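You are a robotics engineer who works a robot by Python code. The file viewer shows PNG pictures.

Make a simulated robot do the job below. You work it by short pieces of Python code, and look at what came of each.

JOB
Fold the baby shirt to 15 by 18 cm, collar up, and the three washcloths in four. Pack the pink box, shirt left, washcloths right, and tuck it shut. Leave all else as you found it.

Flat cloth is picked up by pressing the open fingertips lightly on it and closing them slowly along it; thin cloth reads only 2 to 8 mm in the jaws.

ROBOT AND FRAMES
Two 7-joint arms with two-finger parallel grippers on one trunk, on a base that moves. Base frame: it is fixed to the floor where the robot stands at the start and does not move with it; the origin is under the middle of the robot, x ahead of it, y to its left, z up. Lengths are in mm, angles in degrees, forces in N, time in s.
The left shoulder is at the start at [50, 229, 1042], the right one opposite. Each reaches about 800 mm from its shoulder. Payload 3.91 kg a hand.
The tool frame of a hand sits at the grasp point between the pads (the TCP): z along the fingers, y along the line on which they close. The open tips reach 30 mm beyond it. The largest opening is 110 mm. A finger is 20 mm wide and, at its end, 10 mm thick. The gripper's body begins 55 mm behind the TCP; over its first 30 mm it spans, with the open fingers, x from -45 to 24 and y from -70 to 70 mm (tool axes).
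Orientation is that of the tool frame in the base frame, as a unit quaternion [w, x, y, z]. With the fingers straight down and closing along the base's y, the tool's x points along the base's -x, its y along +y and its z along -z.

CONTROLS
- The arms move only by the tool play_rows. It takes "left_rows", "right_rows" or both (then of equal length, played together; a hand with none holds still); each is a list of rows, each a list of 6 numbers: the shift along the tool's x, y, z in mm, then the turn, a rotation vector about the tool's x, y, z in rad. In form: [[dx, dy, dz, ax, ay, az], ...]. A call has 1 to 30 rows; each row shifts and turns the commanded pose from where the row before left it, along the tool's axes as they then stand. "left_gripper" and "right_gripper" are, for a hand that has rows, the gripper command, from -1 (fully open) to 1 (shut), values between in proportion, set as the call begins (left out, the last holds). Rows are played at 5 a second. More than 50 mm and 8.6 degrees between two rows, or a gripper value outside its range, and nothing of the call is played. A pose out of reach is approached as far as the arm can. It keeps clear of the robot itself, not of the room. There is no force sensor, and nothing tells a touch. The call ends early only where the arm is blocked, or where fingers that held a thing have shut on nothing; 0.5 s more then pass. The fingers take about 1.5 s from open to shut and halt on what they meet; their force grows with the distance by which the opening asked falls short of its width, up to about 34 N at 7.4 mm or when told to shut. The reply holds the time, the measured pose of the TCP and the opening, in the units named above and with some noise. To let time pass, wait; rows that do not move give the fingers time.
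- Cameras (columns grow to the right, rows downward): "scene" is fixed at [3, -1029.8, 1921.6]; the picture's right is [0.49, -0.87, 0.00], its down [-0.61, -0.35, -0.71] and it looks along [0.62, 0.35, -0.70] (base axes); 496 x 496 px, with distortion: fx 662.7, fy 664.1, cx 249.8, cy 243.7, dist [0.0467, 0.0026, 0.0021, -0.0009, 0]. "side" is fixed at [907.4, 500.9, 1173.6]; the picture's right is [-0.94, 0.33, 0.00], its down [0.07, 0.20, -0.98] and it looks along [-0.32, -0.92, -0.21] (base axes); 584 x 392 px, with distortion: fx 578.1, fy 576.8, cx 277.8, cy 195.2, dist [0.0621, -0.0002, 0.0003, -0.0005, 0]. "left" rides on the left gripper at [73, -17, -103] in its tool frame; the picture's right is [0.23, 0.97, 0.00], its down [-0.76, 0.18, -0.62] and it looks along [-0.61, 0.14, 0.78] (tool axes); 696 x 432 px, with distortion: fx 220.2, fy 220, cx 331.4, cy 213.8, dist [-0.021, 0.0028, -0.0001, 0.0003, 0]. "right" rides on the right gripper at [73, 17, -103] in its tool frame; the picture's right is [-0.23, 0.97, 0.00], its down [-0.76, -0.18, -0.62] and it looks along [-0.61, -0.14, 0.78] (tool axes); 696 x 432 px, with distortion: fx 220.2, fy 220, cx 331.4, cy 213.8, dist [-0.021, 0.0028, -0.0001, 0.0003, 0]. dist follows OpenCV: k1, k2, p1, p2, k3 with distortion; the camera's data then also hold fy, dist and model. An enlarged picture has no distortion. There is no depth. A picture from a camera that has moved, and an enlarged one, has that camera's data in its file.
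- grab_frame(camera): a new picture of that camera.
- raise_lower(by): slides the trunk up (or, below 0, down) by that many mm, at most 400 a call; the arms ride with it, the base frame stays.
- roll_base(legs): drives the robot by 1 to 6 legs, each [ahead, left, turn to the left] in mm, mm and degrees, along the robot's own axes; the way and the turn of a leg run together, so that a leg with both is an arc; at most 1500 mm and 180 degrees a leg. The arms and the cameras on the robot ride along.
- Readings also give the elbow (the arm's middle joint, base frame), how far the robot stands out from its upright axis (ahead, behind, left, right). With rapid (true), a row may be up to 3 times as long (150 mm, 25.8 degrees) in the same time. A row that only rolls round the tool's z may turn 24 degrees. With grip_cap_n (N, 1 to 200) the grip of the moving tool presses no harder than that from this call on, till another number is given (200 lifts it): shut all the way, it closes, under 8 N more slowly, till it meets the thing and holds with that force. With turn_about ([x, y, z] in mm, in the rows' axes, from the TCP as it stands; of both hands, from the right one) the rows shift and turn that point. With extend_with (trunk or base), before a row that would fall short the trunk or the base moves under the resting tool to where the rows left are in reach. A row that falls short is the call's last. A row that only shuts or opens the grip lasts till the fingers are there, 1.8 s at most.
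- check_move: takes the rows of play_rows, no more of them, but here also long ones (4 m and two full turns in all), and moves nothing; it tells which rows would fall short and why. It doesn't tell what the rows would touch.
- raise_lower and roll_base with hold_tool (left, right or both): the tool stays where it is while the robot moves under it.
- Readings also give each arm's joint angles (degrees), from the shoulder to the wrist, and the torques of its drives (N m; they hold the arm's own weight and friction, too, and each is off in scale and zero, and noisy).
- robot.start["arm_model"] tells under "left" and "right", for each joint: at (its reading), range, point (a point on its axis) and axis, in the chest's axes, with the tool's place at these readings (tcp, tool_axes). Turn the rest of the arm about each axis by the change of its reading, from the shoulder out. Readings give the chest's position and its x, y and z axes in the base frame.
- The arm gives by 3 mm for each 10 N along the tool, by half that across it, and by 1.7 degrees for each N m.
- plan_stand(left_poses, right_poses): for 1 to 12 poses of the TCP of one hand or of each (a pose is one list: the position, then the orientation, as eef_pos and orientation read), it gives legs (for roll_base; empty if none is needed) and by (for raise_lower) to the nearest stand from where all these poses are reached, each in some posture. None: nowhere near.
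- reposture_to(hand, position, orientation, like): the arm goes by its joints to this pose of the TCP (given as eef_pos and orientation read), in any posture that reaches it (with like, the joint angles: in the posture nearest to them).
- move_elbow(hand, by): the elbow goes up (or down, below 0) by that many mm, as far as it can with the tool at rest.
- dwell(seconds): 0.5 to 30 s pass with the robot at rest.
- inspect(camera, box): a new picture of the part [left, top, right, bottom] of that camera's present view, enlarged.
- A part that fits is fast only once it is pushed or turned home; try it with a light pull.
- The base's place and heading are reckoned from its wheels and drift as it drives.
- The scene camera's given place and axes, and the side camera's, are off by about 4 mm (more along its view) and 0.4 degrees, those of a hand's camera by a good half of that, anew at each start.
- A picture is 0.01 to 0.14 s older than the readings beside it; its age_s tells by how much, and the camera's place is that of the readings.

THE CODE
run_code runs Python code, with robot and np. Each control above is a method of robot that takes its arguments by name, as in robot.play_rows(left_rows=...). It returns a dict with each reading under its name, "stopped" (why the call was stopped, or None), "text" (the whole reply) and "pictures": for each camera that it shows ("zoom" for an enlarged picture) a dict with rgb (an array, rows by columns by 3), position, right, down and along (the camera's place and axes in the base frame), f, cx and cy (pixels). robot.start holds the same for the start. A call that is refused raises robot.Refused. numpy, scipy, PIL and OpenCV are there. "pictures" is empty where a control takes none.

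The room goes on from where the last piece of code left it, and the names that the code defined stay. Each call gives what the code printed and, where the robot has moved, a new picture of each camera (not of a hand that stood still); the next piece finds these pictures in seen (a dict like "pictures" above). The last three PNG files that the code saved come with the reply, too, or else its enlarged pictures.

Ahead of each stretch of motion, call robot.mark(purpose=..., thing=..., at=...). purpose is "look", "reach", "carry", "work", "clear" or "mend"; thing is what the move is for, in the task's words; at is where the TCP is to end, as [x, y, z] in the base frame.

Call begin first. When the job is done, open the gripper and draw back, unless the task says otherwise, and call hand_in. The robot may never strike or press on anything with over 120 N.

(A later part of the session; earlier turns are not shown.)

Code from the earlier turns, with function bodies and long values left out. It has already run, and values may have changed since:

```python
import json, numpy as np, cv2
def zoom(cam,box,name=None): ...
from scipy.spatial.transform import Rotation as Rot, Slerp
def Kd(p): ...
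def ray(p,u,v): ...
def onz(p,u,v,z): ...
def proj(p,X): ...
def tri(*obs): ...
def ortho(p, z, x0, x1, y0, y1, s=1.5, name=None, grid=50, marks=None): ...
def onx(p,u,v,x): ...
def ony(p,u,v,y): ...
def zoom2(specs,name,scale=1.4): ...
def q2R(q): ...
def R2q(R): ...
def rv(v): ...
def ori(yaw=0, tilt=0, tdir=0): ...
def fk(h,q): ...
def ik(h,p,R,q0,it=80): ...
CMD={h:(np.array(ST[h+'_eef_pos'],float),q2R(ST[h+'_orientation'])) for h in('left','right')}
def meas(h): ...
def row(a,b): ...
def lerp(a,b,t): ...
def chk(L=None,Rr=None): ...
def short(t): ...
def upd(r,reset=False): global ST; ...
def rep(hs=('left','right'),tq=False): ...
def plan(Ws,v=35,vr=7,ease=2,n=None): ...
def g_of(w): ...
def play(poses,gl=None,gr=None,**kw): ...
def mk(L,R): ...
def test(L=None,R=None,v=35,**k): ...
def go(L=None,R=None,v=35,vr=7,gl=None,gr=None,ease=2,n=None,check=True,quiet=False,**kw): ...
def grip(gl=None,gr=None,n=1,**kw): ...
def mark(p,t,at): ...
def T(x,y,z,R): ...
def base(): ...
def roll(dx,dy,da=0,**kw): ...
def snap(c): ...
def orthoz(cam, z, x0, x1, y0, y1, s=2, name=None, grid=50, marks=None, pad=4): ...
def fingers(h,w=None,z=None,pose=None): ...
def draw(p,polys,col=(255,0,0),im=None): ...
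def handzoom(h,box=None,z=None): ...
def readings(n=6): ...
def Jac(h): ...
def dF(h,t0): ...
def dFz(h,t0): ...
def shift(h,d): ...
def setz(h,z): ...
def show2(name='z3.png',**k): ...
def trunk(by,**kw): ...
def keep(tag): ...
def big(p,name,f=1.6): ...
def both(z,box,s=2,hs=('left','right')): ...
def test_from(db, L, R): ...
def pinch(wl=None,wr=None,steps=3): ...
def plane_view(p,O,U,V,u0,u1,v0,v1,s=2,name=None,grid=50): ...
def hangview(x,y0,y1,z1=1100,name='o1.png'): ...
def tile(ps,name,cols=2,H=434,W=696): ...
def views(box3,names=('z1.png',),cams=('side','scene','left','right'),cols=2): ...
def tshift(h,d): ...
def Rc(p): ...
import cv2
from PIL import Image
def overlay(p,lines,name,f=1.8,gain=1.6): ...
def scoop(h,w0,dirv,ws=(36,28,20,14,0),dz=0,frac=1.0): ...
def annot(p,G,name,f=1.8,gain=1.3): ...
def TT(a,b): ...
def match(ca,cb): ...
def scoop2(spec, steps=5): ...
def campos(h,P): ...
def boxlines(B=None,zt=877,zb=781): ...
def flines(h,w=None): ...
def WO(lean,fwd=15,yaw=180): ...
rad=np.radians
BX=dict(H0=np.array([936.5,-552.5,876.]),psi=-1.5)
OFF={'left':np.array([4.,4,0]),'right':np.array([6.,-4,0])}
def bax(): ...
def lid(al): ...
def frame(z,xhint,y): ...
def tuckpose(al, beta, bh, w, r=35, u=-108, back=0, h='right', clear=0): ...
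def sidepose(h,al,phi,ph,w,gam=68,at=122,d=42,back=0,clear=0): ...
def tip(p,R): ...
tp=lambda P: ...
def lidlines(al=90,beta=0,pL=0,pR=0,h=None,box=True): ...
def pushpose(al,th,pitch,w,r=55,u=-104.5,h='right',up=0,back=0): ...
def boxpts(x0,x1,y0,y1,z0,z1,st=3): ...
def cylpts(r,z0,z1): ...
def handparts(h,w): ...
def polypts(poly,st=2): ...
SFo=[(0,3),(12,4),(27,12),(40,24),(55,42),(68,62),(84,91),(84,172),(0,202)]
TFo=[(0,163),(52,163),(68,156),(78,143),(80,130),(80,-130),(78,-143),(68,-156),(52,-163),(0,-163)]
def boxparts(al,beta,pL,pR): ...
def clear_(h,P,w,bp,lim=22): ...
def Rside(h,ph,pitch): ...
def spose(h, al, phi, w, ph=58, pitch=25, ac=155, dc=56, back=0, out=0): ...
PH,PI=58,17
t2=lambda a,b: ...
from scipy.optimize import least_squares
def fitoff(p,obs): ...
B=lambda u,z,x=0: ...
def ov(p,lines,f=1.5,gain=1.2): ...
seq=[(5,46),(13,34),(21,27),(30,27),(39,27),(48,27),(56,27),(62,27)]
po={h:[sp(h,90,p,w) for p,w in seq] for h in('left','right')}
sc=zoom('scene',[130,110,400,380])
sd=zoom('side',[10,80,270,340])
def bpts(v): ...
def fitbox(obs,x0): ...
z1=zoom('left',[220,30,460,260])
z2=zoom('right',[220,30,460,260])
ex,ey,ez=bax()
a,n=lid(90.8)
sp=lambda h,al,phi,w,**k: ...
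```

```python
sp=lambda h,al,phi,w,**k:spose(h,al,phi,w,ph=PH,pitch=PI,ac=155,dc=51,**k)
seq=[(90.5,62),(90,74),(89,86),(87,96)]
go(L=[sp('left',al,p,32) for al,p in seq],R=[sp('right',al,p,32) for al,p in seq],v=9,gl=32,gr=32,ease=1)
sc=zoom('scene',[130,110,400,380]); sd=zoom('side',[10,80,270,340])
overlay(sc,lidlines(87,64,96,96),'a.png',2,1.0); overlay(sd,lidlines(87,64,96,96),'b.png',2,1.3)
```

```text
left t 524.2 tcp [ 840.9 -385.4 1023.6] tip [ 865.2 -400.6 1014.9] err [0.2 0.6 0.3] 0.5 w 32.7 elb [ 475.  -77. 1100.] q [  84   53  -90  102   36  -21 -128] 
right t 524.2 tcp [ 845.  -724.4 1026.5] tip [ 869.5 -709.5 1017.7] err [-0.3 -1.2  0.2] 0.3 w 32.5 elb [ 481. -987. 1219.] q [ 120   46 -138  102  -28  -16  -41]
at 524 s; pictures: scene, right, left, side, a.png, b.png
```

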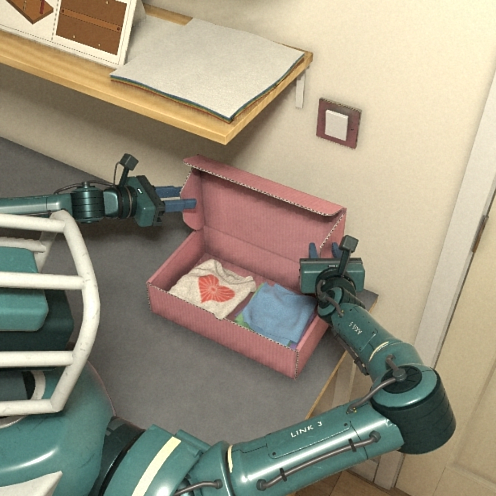

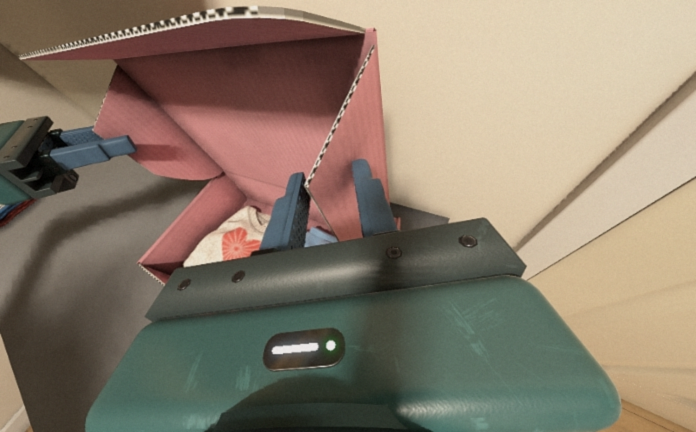

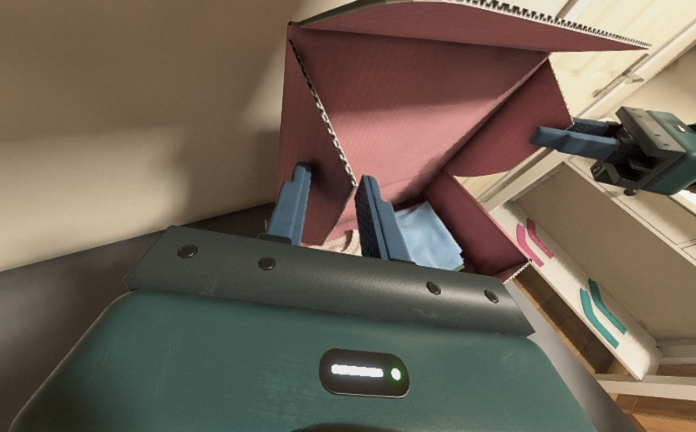

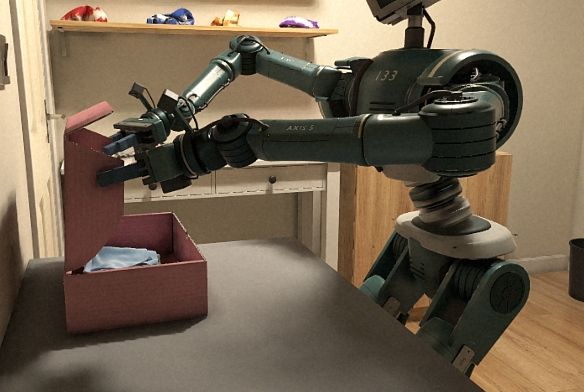

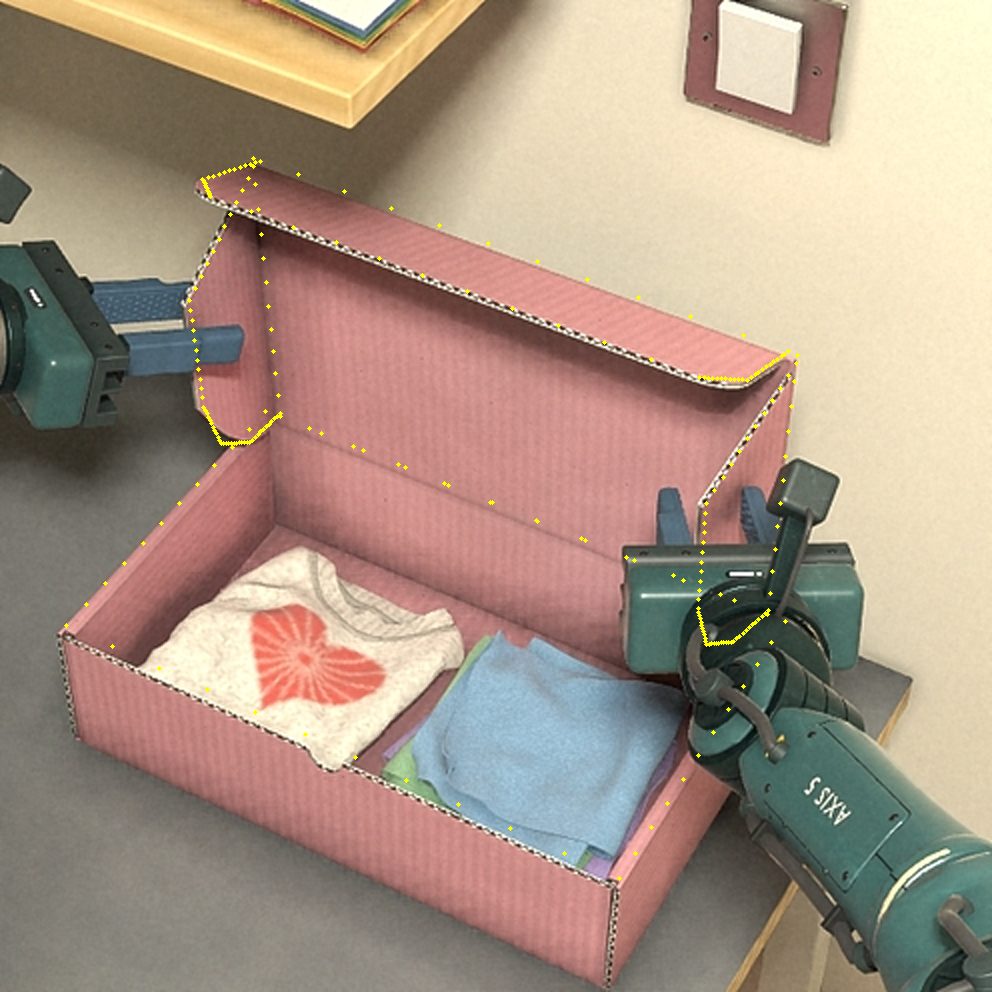

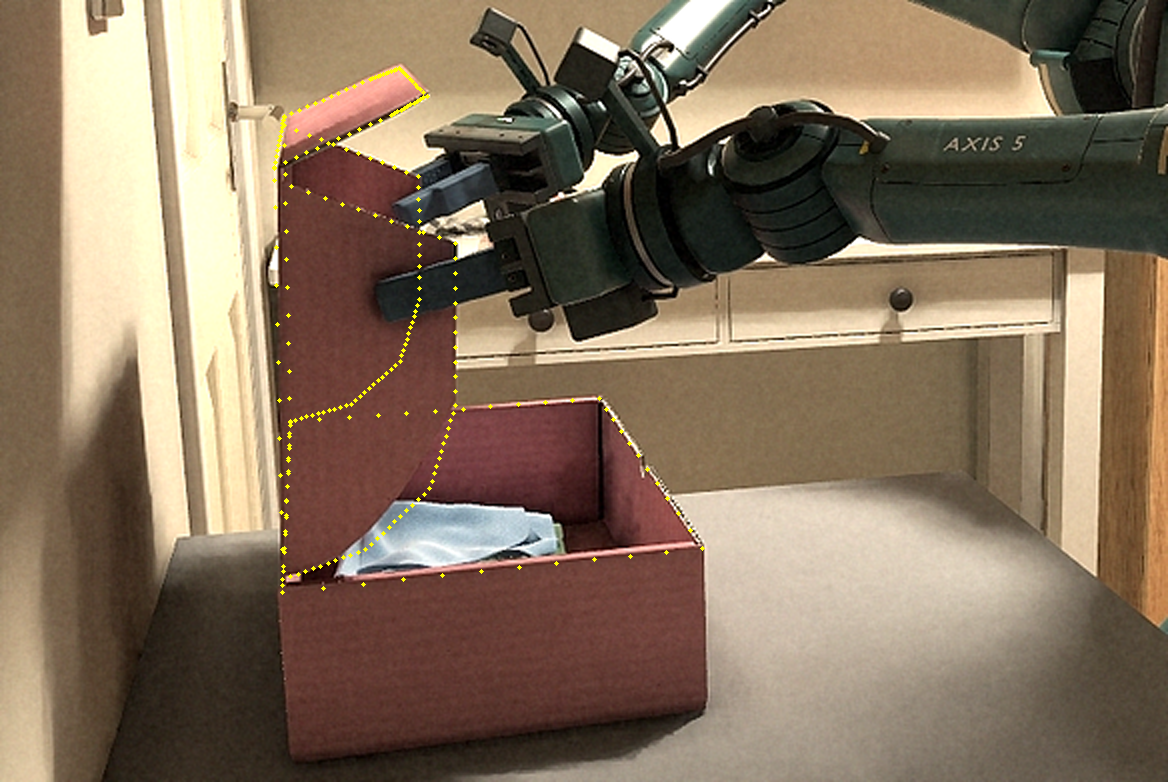

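```python
pl_=zoom('left',[180,0,520,260]); pr_=zoom('right',[160,0,500,260])
def lidlines(al=90,beta=0,pL=0,pR=0,h=None,box=True):
    ex,ey,ez=bax(); a,n=lid(al); H=BX['H0']+(OFF[h] if h else 0)
    t=np.cos(rad(beta))*a-np.sin(rad(beta))*n
    L=[[H+167*ey,H+167*ey+209*a,H-167*ey+209*a,H-167*ey,H+167*ey]]
    L.append([H+209*a+r*t+u*ey for r,u in TFo])
    for s,p in((1,pL),(-1,pR)):
        f=s*np.cos(rad(p))*ey-np.sin(rad(p))*n
        L.append([H+s*167*ey+aa*a+d*f for d,aa in SFo])
    if box:
        c=[H+179*ey,H+179*ey-211*ex,H-179*ey-211*ex,H-179*ey]; L.append(c+[c[0]])
    return [np.array(l) for l in L]
overlay(pl_,lidlines(87,64,96,96,h='left'),'a.png',1.8,1.3); overlay(pr_,lidlines(87,64,96,96,h='right'),'b.png',1.8,1.3)
```

```text
at 524 s; pictures: a.png, b.png
```

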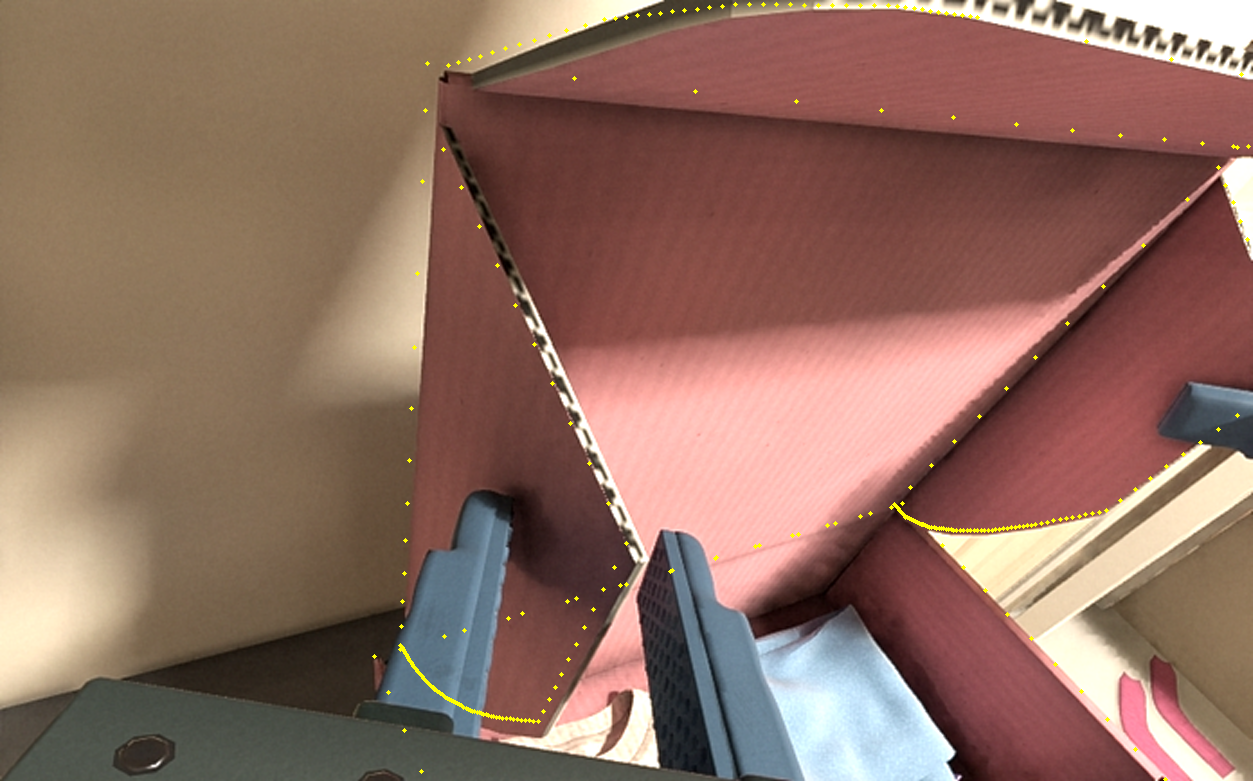

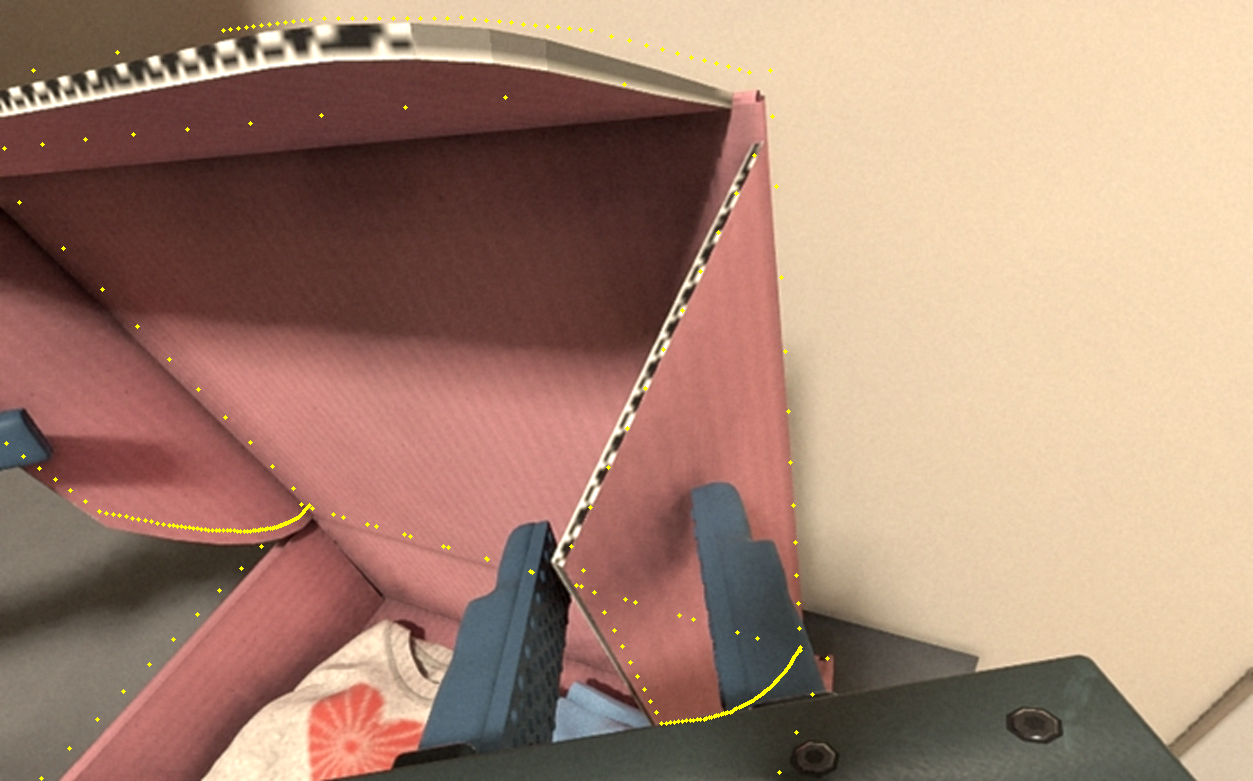

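```python
seq=[80,72,64,56,48]
mark('work','lid of the pink box',sp('left',31,96,32)[0])
go(L=[sp('left',al,96,32) for al in seq],R=[sp('right',al,96,32) for al in seq],v=14,ease=1)
sc=zoom('scene',[120,130,390,400]); sd=zoom('side',[30,100,290,360])
overlay(sc,lidlines(48,64,96,96),'a.png',2,1.0); overlay(sd,lidlines(48,64,96,96),'b.png',2,1.3)
```

```text
left t 526.5 tcp [ 758.  -385.6  953.2] tip [ 782.2 -401.   944.4] err [-0.1 -0.3  0.8] 0.1 w 32.3 elb [ 423.  -51. 1045.] q [  62   61  -79  118   10  -26 -113] 
right t 526.5 tcp [ 762.4 -722.3  955.5] tip [ 786.8 -707.2  946.7] err [-0.3  0.2  0.1] 0.2 w 32.1 elb [  448. -1032.  1148.] q [ 104   60 -128  118  -23  -26  -64]
at 526 s; pictures: scene, right, left, side, a.png, b.png
```

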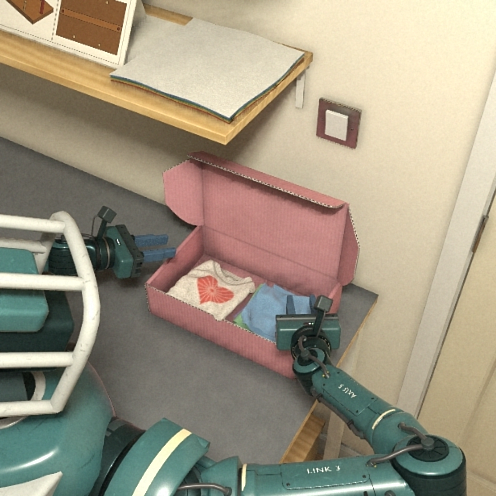

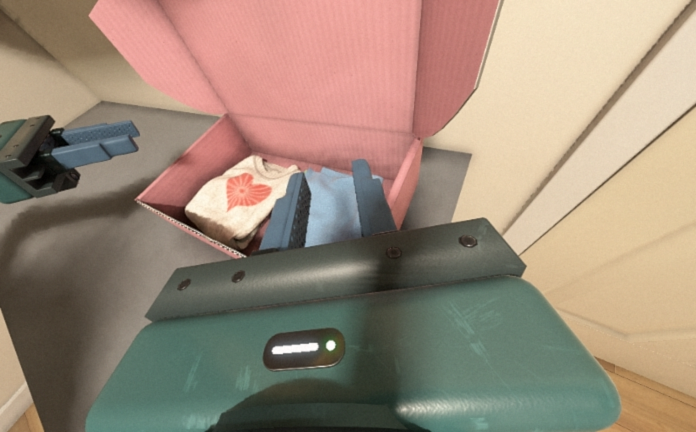

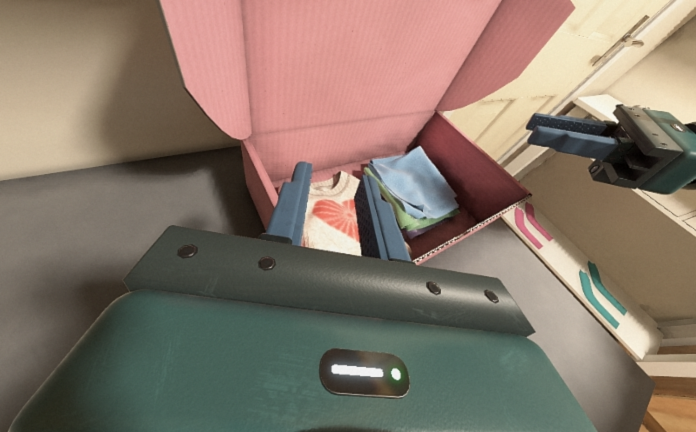

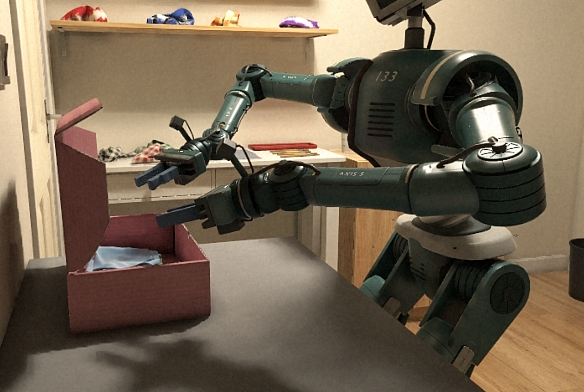

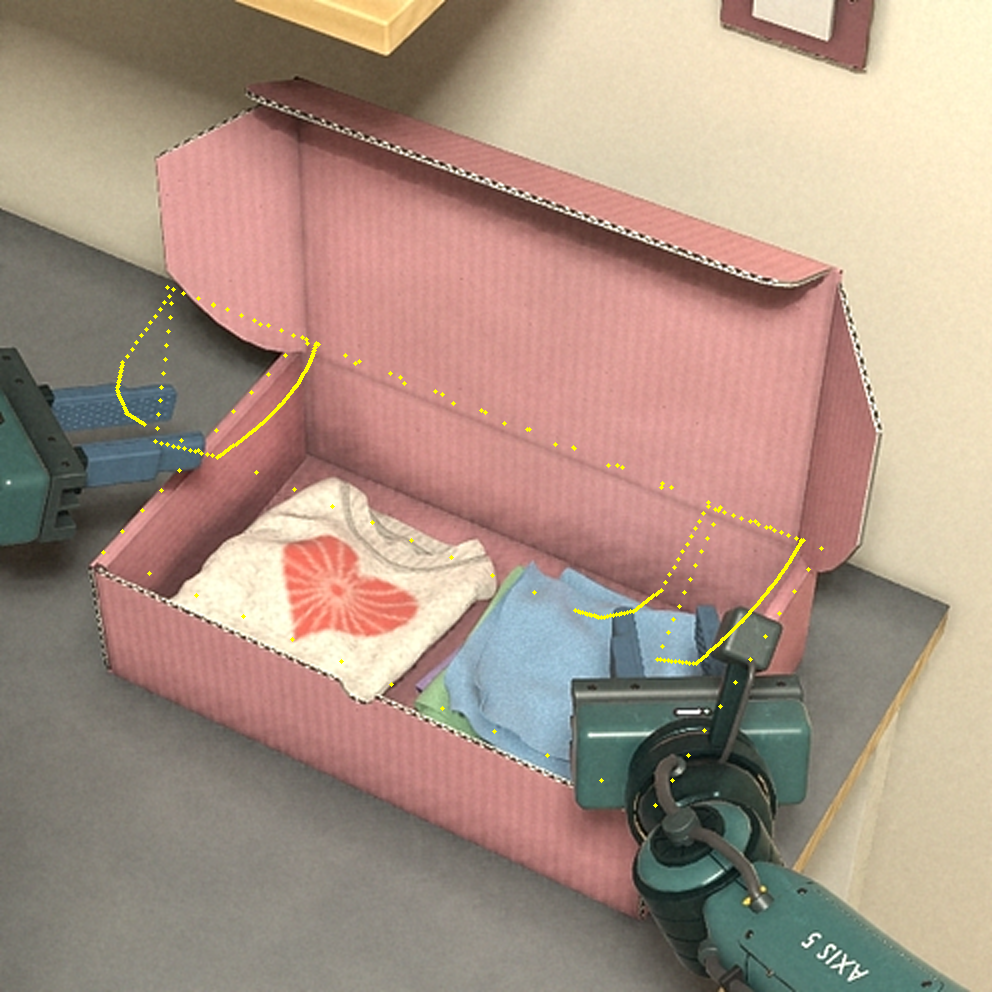

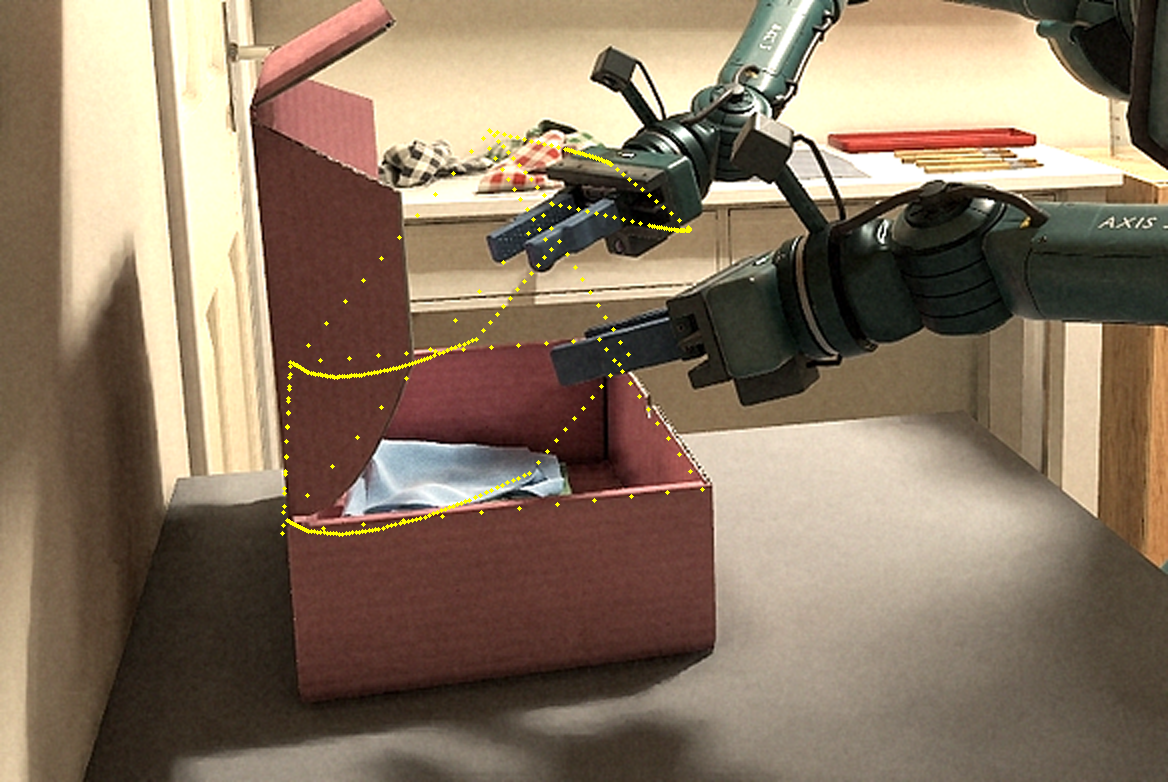

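```python
z1=zoom('left',[205,100,285,160]); z2=zoom('right',[385,105,465,165])
z3=zoom('scene',[180,205,225,250]); z4=zoom('scene',[315,260,360,305]); z5=zoom('side',[55,245,115,285])
big(z1,'a.png',1.4); big(z2,'b.png',1.4)
Image.fromarray(np.hstack([z3['rgb'],z4['rgb'],cv2.resize(z5['rgb'],(740,496))])).save('c.png')
```

```text
at 526 s; pictures: a.png, b.png, c.png
```

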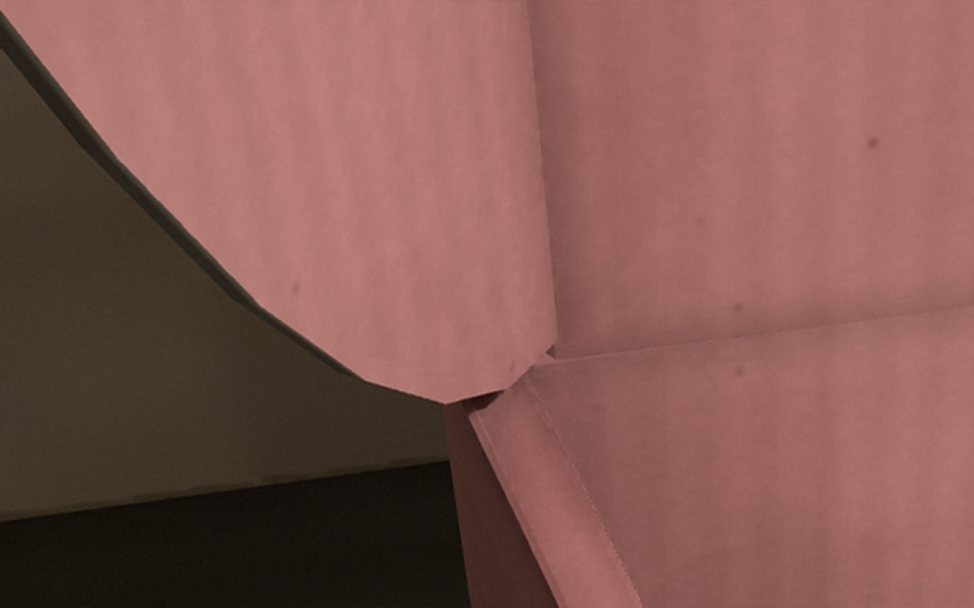

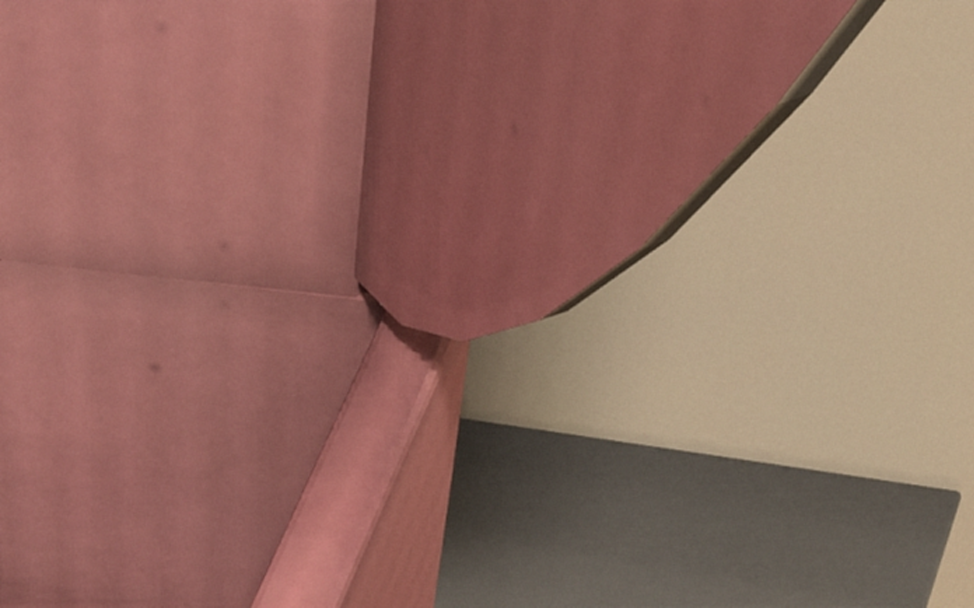

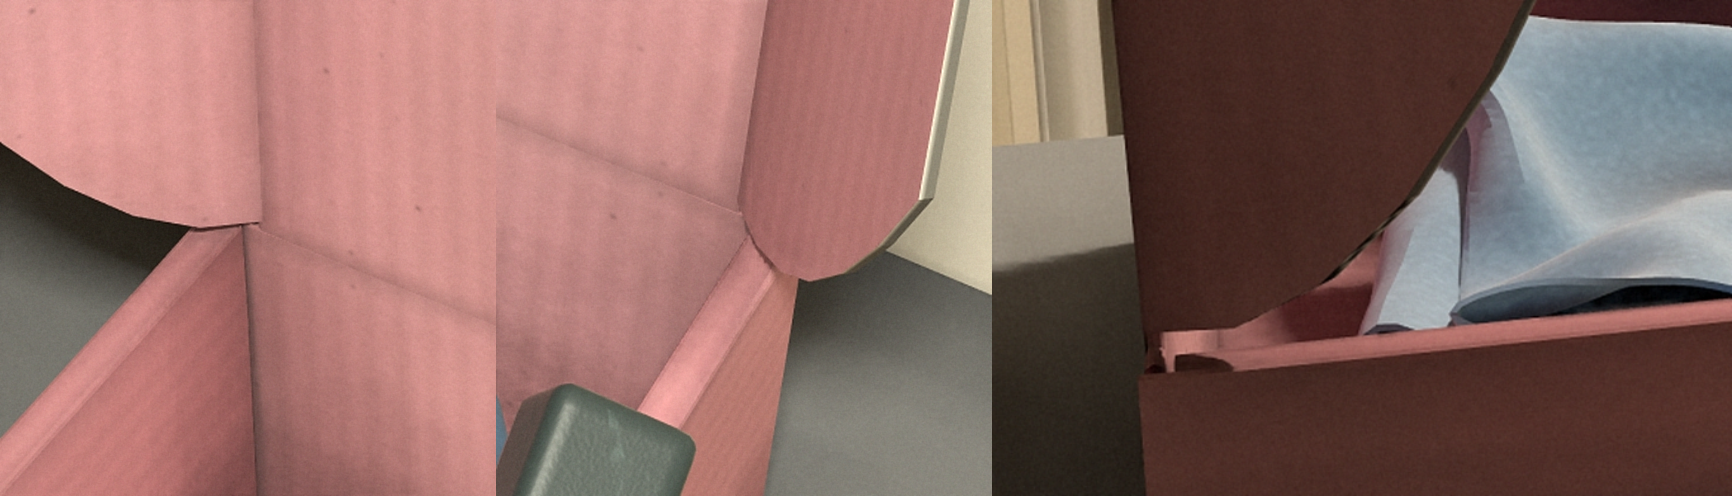

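```python
vs=fitbox([(sc,2,{'FL':(92,567),'BL':(291,352),'BR':(818,572),'FLb':(110,674),'KR':(841,270),'KL':(296,78),'SLt':(157,157),'SLb':(167,276),'SRt':(880,430),'SRb':(858,552)}),
           (sd,2,{'BL':(288,519),'FL':(713,485),'KL':(252,106),'SLt':(401,191),'SLb':(410,366),'SRt':(373,100)})],[928,-555,-.5,91,64,44,44])
print(t2((291,352),(288,519)),t2((92,567),(713,485)),t2((296,78),(252,106)),t2((157,157),(401,191)),t2((880,430),(373,100)),t2((841,270),(262,63)))
```

```text
Hx,Hy,psi,al,beta,pL,pR [ 921.9 -556.7   -0.8   91.8   64.    47.    49.4] rms 2.82
(array([ 925. , -377.4,  878.4]), [6.5, 6.5]) (array([ 713.4, -375.5,  875.8]), [3.1, 3.1]) (array([ 931. , -386.5, 1085.4]), [1.4, 1.4]) (array([ 868. , -330.5, 1049.7]), [1.3, 1.3]) (array([ 863.8, -776.3, 1050. ]), [0.6, 0.6]) (array([ 933.2, -721.4, 1081.4]), [0.1, 0.1])
at 526 s; pictures: none, as the robot has not moved
```

```python
BX['H0']=np.array([925.5,-555.2,876]); BX['psi']=-0.7
def forkaxes(h,al,tau,sig,rho):
    s=1 if h=='left' else -1; ex,ey,ez=bax(); a,n=lid(al); u=s*ey; t,sg,r=rad(tau),rad(sig),rad(rho)
    z=-np.sin(sg)*u+np.cos(sg)*(np.sin(t)*n-np.cos(t)*a); g0=np.cos(t)*n+np.sin(t)*a
    x0=np.cos(sg)*u+np.sin(sg)*(np.sin(t)*n-np.cos(t)*a)
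    g=np.cos(r)*g0-np.sin(r)*x0; x=np.cos(r)*x0+np.sin(r)*g0
    return u,n,a,x,g,z,np.column_stack([x,np.cross(z,x),z])
def forkpose(h,al,phi,w,tau,sig,rho,ins=20,gap=0,back=0,out=0,info=False):
    # finger A's inboard edge on the tuck crease (ins mm from its tip), finger B's tip corner on the side flap
    u,n,a,x,g,z,R_=forkaxes(h,al,tau,sig,rho)
    v=(209+1)*a+1.5*n+(gap-w)*g+ins*z; aB=v@a; d=-(v@n)/np.sin(rad(96))
    f=np.cos(rad(phi))*u-np.sin(rad(phi))*n; gn=np.cos(rad(phi))*n+np.sin(rad(phi))*u
    Bc=167*u+aB*a+d*f+(1.5+out)*gn
    if info: return dict(aB=round(aB),d=round(d),uA=round((Bc+w*g-ins*z)@u-167))
    return T(*(BX['H0']+OFF[h]+Bc+w/2*g+10*x-back*z),R_)
for par in((80,30,25,22),(80,35,25,22),(85,35,20,22),(90,35,25,20),(90,40,20,20),(90,30,30,22),(95,35,30,20)):
    print('---',par,forkpose('left',90,96,*par,info=True))
    for al,phi,out in((91,48,4),(91,70,0),(90,96,0),(45,96,0),(33,96,0)):
        P=forkpose('left',al,phi,*par,out=out); c=clear_('left',P,par[0],boxparts(al,64,phi,phi),lim=16)
        print('  ',al,phi,c,'top',round((P[0]-215*P[1][:,2])[2]+45) if al>89 else '')
```

```text
--- (80, 30, 25, 22) {'aB': 146, 'd': 48, 'uA': -22}
   91 48 {'f-/sL': 1.4, 'xmax': 975} top 1280
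   91 70 {'f+/lid': 3.8, 'f+/tuck': 4.1, 'f+/sL': 7.6, 'f-/sL': 0.2, 'xmax': 962} top 1280
   90 96 {'f+/lid': 0.8, 'f+/tuck': 0.2, 'f+/sL': 12.5, 'f-/sL': 0.2, 'body/tuck': 12.6, 'xmax': 955} top 1278
   45 96 {'f+/lid': 0.8, 'f+/tuck': 0.2, 'f+/sL': 12.5, 'f-/sL': 0.2, 'body/tuck': 12.6, 'xmax': 808} top 
   33 96 {'f+/lid': 0.8, 'f+/tuck': 0.2, 'f+/sL': 12.5, 'f-/sL': 0.2, 'body/tuck': 12.6, 'xmax': 789} top 
--- (80, 35, 25, 22) {'aB': 142, 'd': 42, 'uA': -22}
   91 48 {'f-/sL': -0.0, 'xmax': 975} top 1269
   91 70 {'f+/lid': 3.2, 'f+/tuck': 3.0, 'f+/sL': 8.4, 'f-/sL': 0.2, 'xmax': 963} top 1269
   90 96 {'f+/lid': 1.0, 'f+/tuck': 0.2, 'f+/sL': 12.7, 'f-/sL': 0.2, 'body/tuck': 9.6, 'xmax': 956} top 1267
   45 96 {'f+/lid': 1.0, 'f+/tuck': 0.2, 'f+/sL': 12.7, 'f-/sL': 0.2, 'body/tuck': 9.6, 'xmax': 807} top 
   33 96 {'f+/lid': 1.0, 'f+/tuck': 0.2, 'f+/sL': 12.7, 'f-/sL': 0.2, 'body/tuck': 9.6, 'xmax': 795} top 
--- (85, 35, 20, 22) {'aB': 140, 'd': 46, 'uA': -26}
   91 48 {'f-/sL': -1.2, 'xmax': 975} top 1275
   91 70 {'f+/lid': 3.6, 'f+/tuck': 2.9, 'f+/sL': 9.4, 'f-/sL': 0.1, 'body/tuck': 13.6, 'xmax': 963} top 1275
   90 96 {'f+/lid': 1.0, 'f+/tuck': 0.2, 'f+/sL': 14.7, 'f-/sL': 0.1, 'body/tuck': 3.8, 'xmax': 956} top 1273
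   45 96 {'f+/lid': 1.0, 'f+/tuck': 0.2, 'f+/sL': 14.7, 'f-/sL': 0.1, 'body/tuck': 3.8, 'xmax': 806} top 
   33 96 {'f+/lid': 1.0, 'f+/tuck': 0.2, 'f+/sL': 14.7, 'f-/sL': 0.1, 'body/tuck': 3.8, 'xmax': 792} top 
--- (90, 35, 25, 20) {'aB': 136, 'd': 50, 'uA': -23}
   91 48 {'f-/sL': -0.1, 'xmax': 977} top 1265
   91 70 {'f+/lid': 3.7, 'f+/tuck': 4.3, 'f+/sL': 8.0, 'f-/sL': 0.2, 'xmax': 963} top 1266
   90 96 {'f+/lid': 0.9, 'f+/tuck': 0.4, 'f+/sL': 12.5, 'f-/sL': 0.3, 'body/tuck': 8.6, 'xmax': 956} top 1263
   45 96 {'f+/lid': 0.9, 'f+/tuck': 0.4, 'f+/sL': 12.5, 'f-/sL': 0.3, 'body/tuck': 8.6, 'xmax': 807} top 
   33 96 {'f+/lid': 0.9, 'f+/tuck': 0.4, 'f+/sL': 12.5, 'f-/sL': 0.3, 'body/tuck': 8.6, 'xmax': 796} top 
--- (90, 40, 20, 20) {'aB': 133, 'd': 45, 'uA': -25}
   91 48 {'f-/sL': -1.3, 'xmax': 976} top 1260
   91 70 {'f+/lid': 3.5, 'f+/tuck': 2.6, 'f+/sL': 9.4, 'f-/sL': 0.2, 'body/tuck': 11.4, 'xmax': 963} top 1260
   90 96 {'f+/lid': 1.3, 'f+/tuck': 0.3, 'f+/sL': 13.9, 'f-/sL': 0.2, 'body/tuck': 1.9, 'xmax': 957} top 1257
   45 96 {'f+/lid': 1.3, 'f+/tuck': 0.3, 'f+/sL': 13.9, 'f-/sL': 0.2, 'body/tuck': 1.9, 'xmax': 809} top 
   33 96 {'f+/lid': 1.3, 'f+/tuck': 0.3, 'f+/sL': 13.9, 'f-/sL': 0.2, 'body/tuck': 1.9, 'body/walls': 8.9, 'xmax': 800} top 
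--- (90, 30, 30, 22) {'aB': 139, 'd': 54, 'uA': -23}
   91 48 {'f-/sL': 1.8, 'xmax': 977} top 1267
   91 70 {'f+/lid': 3.9, 'f+/tuck': 5.4, 'f+/sL': 7.6, 'f-/sL': 0.0, 'xmax': 963} top 1267
   90 96 {'f+/lid': 0.9, 'f+/tuck': 0.3, 'f+/sL': 12.7, 'f-/sL': 0.0, 'body/tuck': 13.7, 'xmax': 956} top 1265
   45 96 {'f+/lid': 0.9, 'f+/tuck': 0.3, 'f+/sL': 12.7, 'f-/sL': 0.0, 'body/tuck': 13.7, 'xmax': 808} top 
   33 96 {'f+/lid': 0.9, 'f+/tuck': 0.3, 'f+/sL': 12.7, 'f-/sL': 0.0, 'body/tuck': 13.7, 'xmax': 793} top 
--- (95, 35, 30, 20) {'aB': 131, 'd': 53, 'uA': -22}
   91 48 {'f-/sL': 1.8, 'xmax': 977} top 1255
   91 70 {'f+/lid': 3.8, 'f+/tuck': 5.8, 'f+/sL': 7.8, 'f-/sL': 0.2, 'xmax': 964} top 1255
   90 96 {'f+/lid': 0.9, 'f+/tuck': 0.2, 'f+/sL': 12.1, 'f-/sL': 0.2, 'body/tuck': 11.6, 'xmax': 956} top 1252
   45 96 {'f+/lid': 0.9, 'f+/tuck': 0.2, 'f+/sL': 12.1, 'f-/sL': 0.2, 'body/tuck': 11.6, 'xmax': 808} top 
   33 96 {'f+/lid': 0.9, 'f+/tuck': 0.2, 'f+/sL': 12.1, 'f-/walls': 13.7, 'f-/sL': 0.2, 'body/tuck': 11.6, 'xmax': 800} top
at 526 s; pictures: none, as the robot has not moved
```

```python
FK=(88,32,30,24)
fk=lambda h,al,phi,**k:forkpose(h,al,phi,*FK,**k)
print(fk('left',90,96,info=True))
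def shifted(h,P,du=0,dn=0,da=0,al=90):
    s=1 if h=='left' else -1; ex,ey,ez=bax(); a,n=lid(al); return (P[0]+s*du*ey+dn*n+da*a,P[1])
paths={}
for h in('left','right'):
    P0=fk(h,91,48,out=8,gap=4); c=CMD[h]
    sl=Slerp([0,1],Rot.from_matrix([c[1],P0[1]]))
    v1=shifted(h,P0,35,-95,-15); v1=T(*tp(v1),sl(0.6).as_matrix())
    v2=shifted(h,P0,38,-30,6)
    paths[h]=[v1,v2,shifted(h,P0,16,0,0)]
    print(h,[tp(x).round(0) for x in paths[h]],'x',P0[1][:,0],'z',P0[1][:,2])
bp=boxparts(91,64,48,48)
po=plan(mk(paths['left'],paths['right']),v=30,vr=7)
for h in po:
    print(h,[clear_(h,P,88,bp,lim=25) for P in po[h]])
rest=lambda h:[fk(h,91,48,out=4,gap=4),fk(h,91,72,gap=4),fk(h,90,96,gap=3)]+[fk(h,al,96) for al in(75,60,45,33)]
print(test(L=paths['left']+rest('left'),R=paths['right']+rest('right')))
```

```text
{'aB': 138, 'd': 48, 'uA': -25}
left [array([ 846., -320., 1024.]), array([ 911., -318., 1045.]), array([ 941., -340., 1039.])] x [ 0.59  0.78 -0.18] z [ 0.44 -0.51 -0.74]
right [array([ 848., -789., 1027.]), array([ 913., -792., 1048.]), array([ 943., -771., 1042.])] x [ 0.57 -0.8  -0.18] z [ 0.45  0.49 -0.74]
left [{'xmax': 813}, {'xmax': 816}, {'xmax': 820}, {'xmax': 823}, {'xmax': 827}, {'xmax': 830}, {'xmax': 834}, {'xmax': 837}, {'xmax': 848}, {'f+/sL': 20.7, 'xmax': 861}, {'f+/sL': 13.8, 'xmax': 875}, {'f+/sL': 13.0, 'xmax': 889}, {'f+/sL': 13.5, 'xmax': 903}, {'f+/sL': 15.8, 'xmax': 919}, {'f+/sL': 24.0, 'f-/sL': 21.9, 'xmax': 935}, {'f-/sL': 18.8, 'xmax': 953}, {'f-/sL': 17.8, 'xmax': 970}, {'f-/sL': 18.1, 'xmax': 981}]
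right [{'xmax': 810}, {'xmax': 812}, {'xmax': 815}, {'xmax': 818}, {'xmax': 821}, {'xmax': 825}, {'xmax': 828}, {'xmax': 831}, {'xmax': 843}, {'f-/sR': 20.8, 'xmax': 856}, {'f-/sR': 13.9, 'xmax': 870}, {'f-/sR': 13.1, 'xmax': 883}, {'f-/sR': 13.8, 'xmax': 898}, {'f-/sR': 16.1, 'xmax': 913}, {'f+/sR': 22.2, 'f-/sR': 24.2, 'xmax': 930}, {'f+/sR': 18.7, 'xmax': 948}, {'f+/sR': 17.8, 'xmax': 965}, {'f+/sR': 18.1, 'xmax': 976}]
every row is in reach
at 526 s; pictures: scene, side
```

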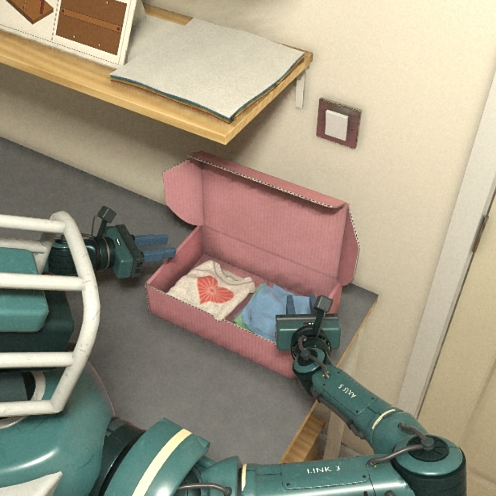

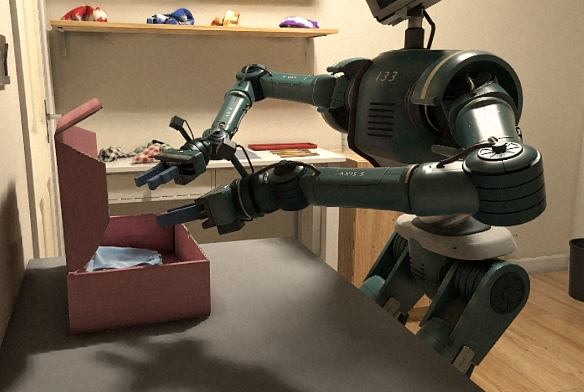

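```python
for h in paths:
    paths[h][0]=shifted(h,paths[h][0],5); paths[h][1]=shifted(h,paths[h][1],5)
mark('mend','side flaps of the pink box',paths['left'][-1][0])
go(L=paths['left'],R=paths['right'],v=[32,28,20],vr=7.5,gl=88,gr=88)
pl_=snap('left'); pr_=snap('right')
overlay(pl_,lidlines(91,64,48,48,h='left')+flines('left'),'a.png',2,1.2); overlay(pr_,lidlines(91,64,48,48,h='right')+flines('right'),'b.png',2,1.2)
sd=zoom('side',[10,40,270,260]); overlay(sd,lidlines(91,64,48,48)+flines('left')+flines('right'),'c.png',2,1.3)
```

```text
left t 530.4 tcp [ 926.9 -325.6 1061.5] tip [ 940.1 -340.7 1039.1] err [-0.6 -0.4  0.1] 0.3 w 87.5 elb [ 554. -177. 1140.] q [  93   30  -76   45  105  -68 -111] 
right t 530.4 tcp [ 928.9 -785.9 1065.2] tip [ 942.5 -771.1 1042.9] err [-0.5 -0.3  0.8] 0.2 w 88.2 elb [ 545. -916. 1193.] q [ 107   31 -112   44  138  -59 -119]
at 530 s; pictures: scene, right, left, side, a.png, b.png, c.png
```

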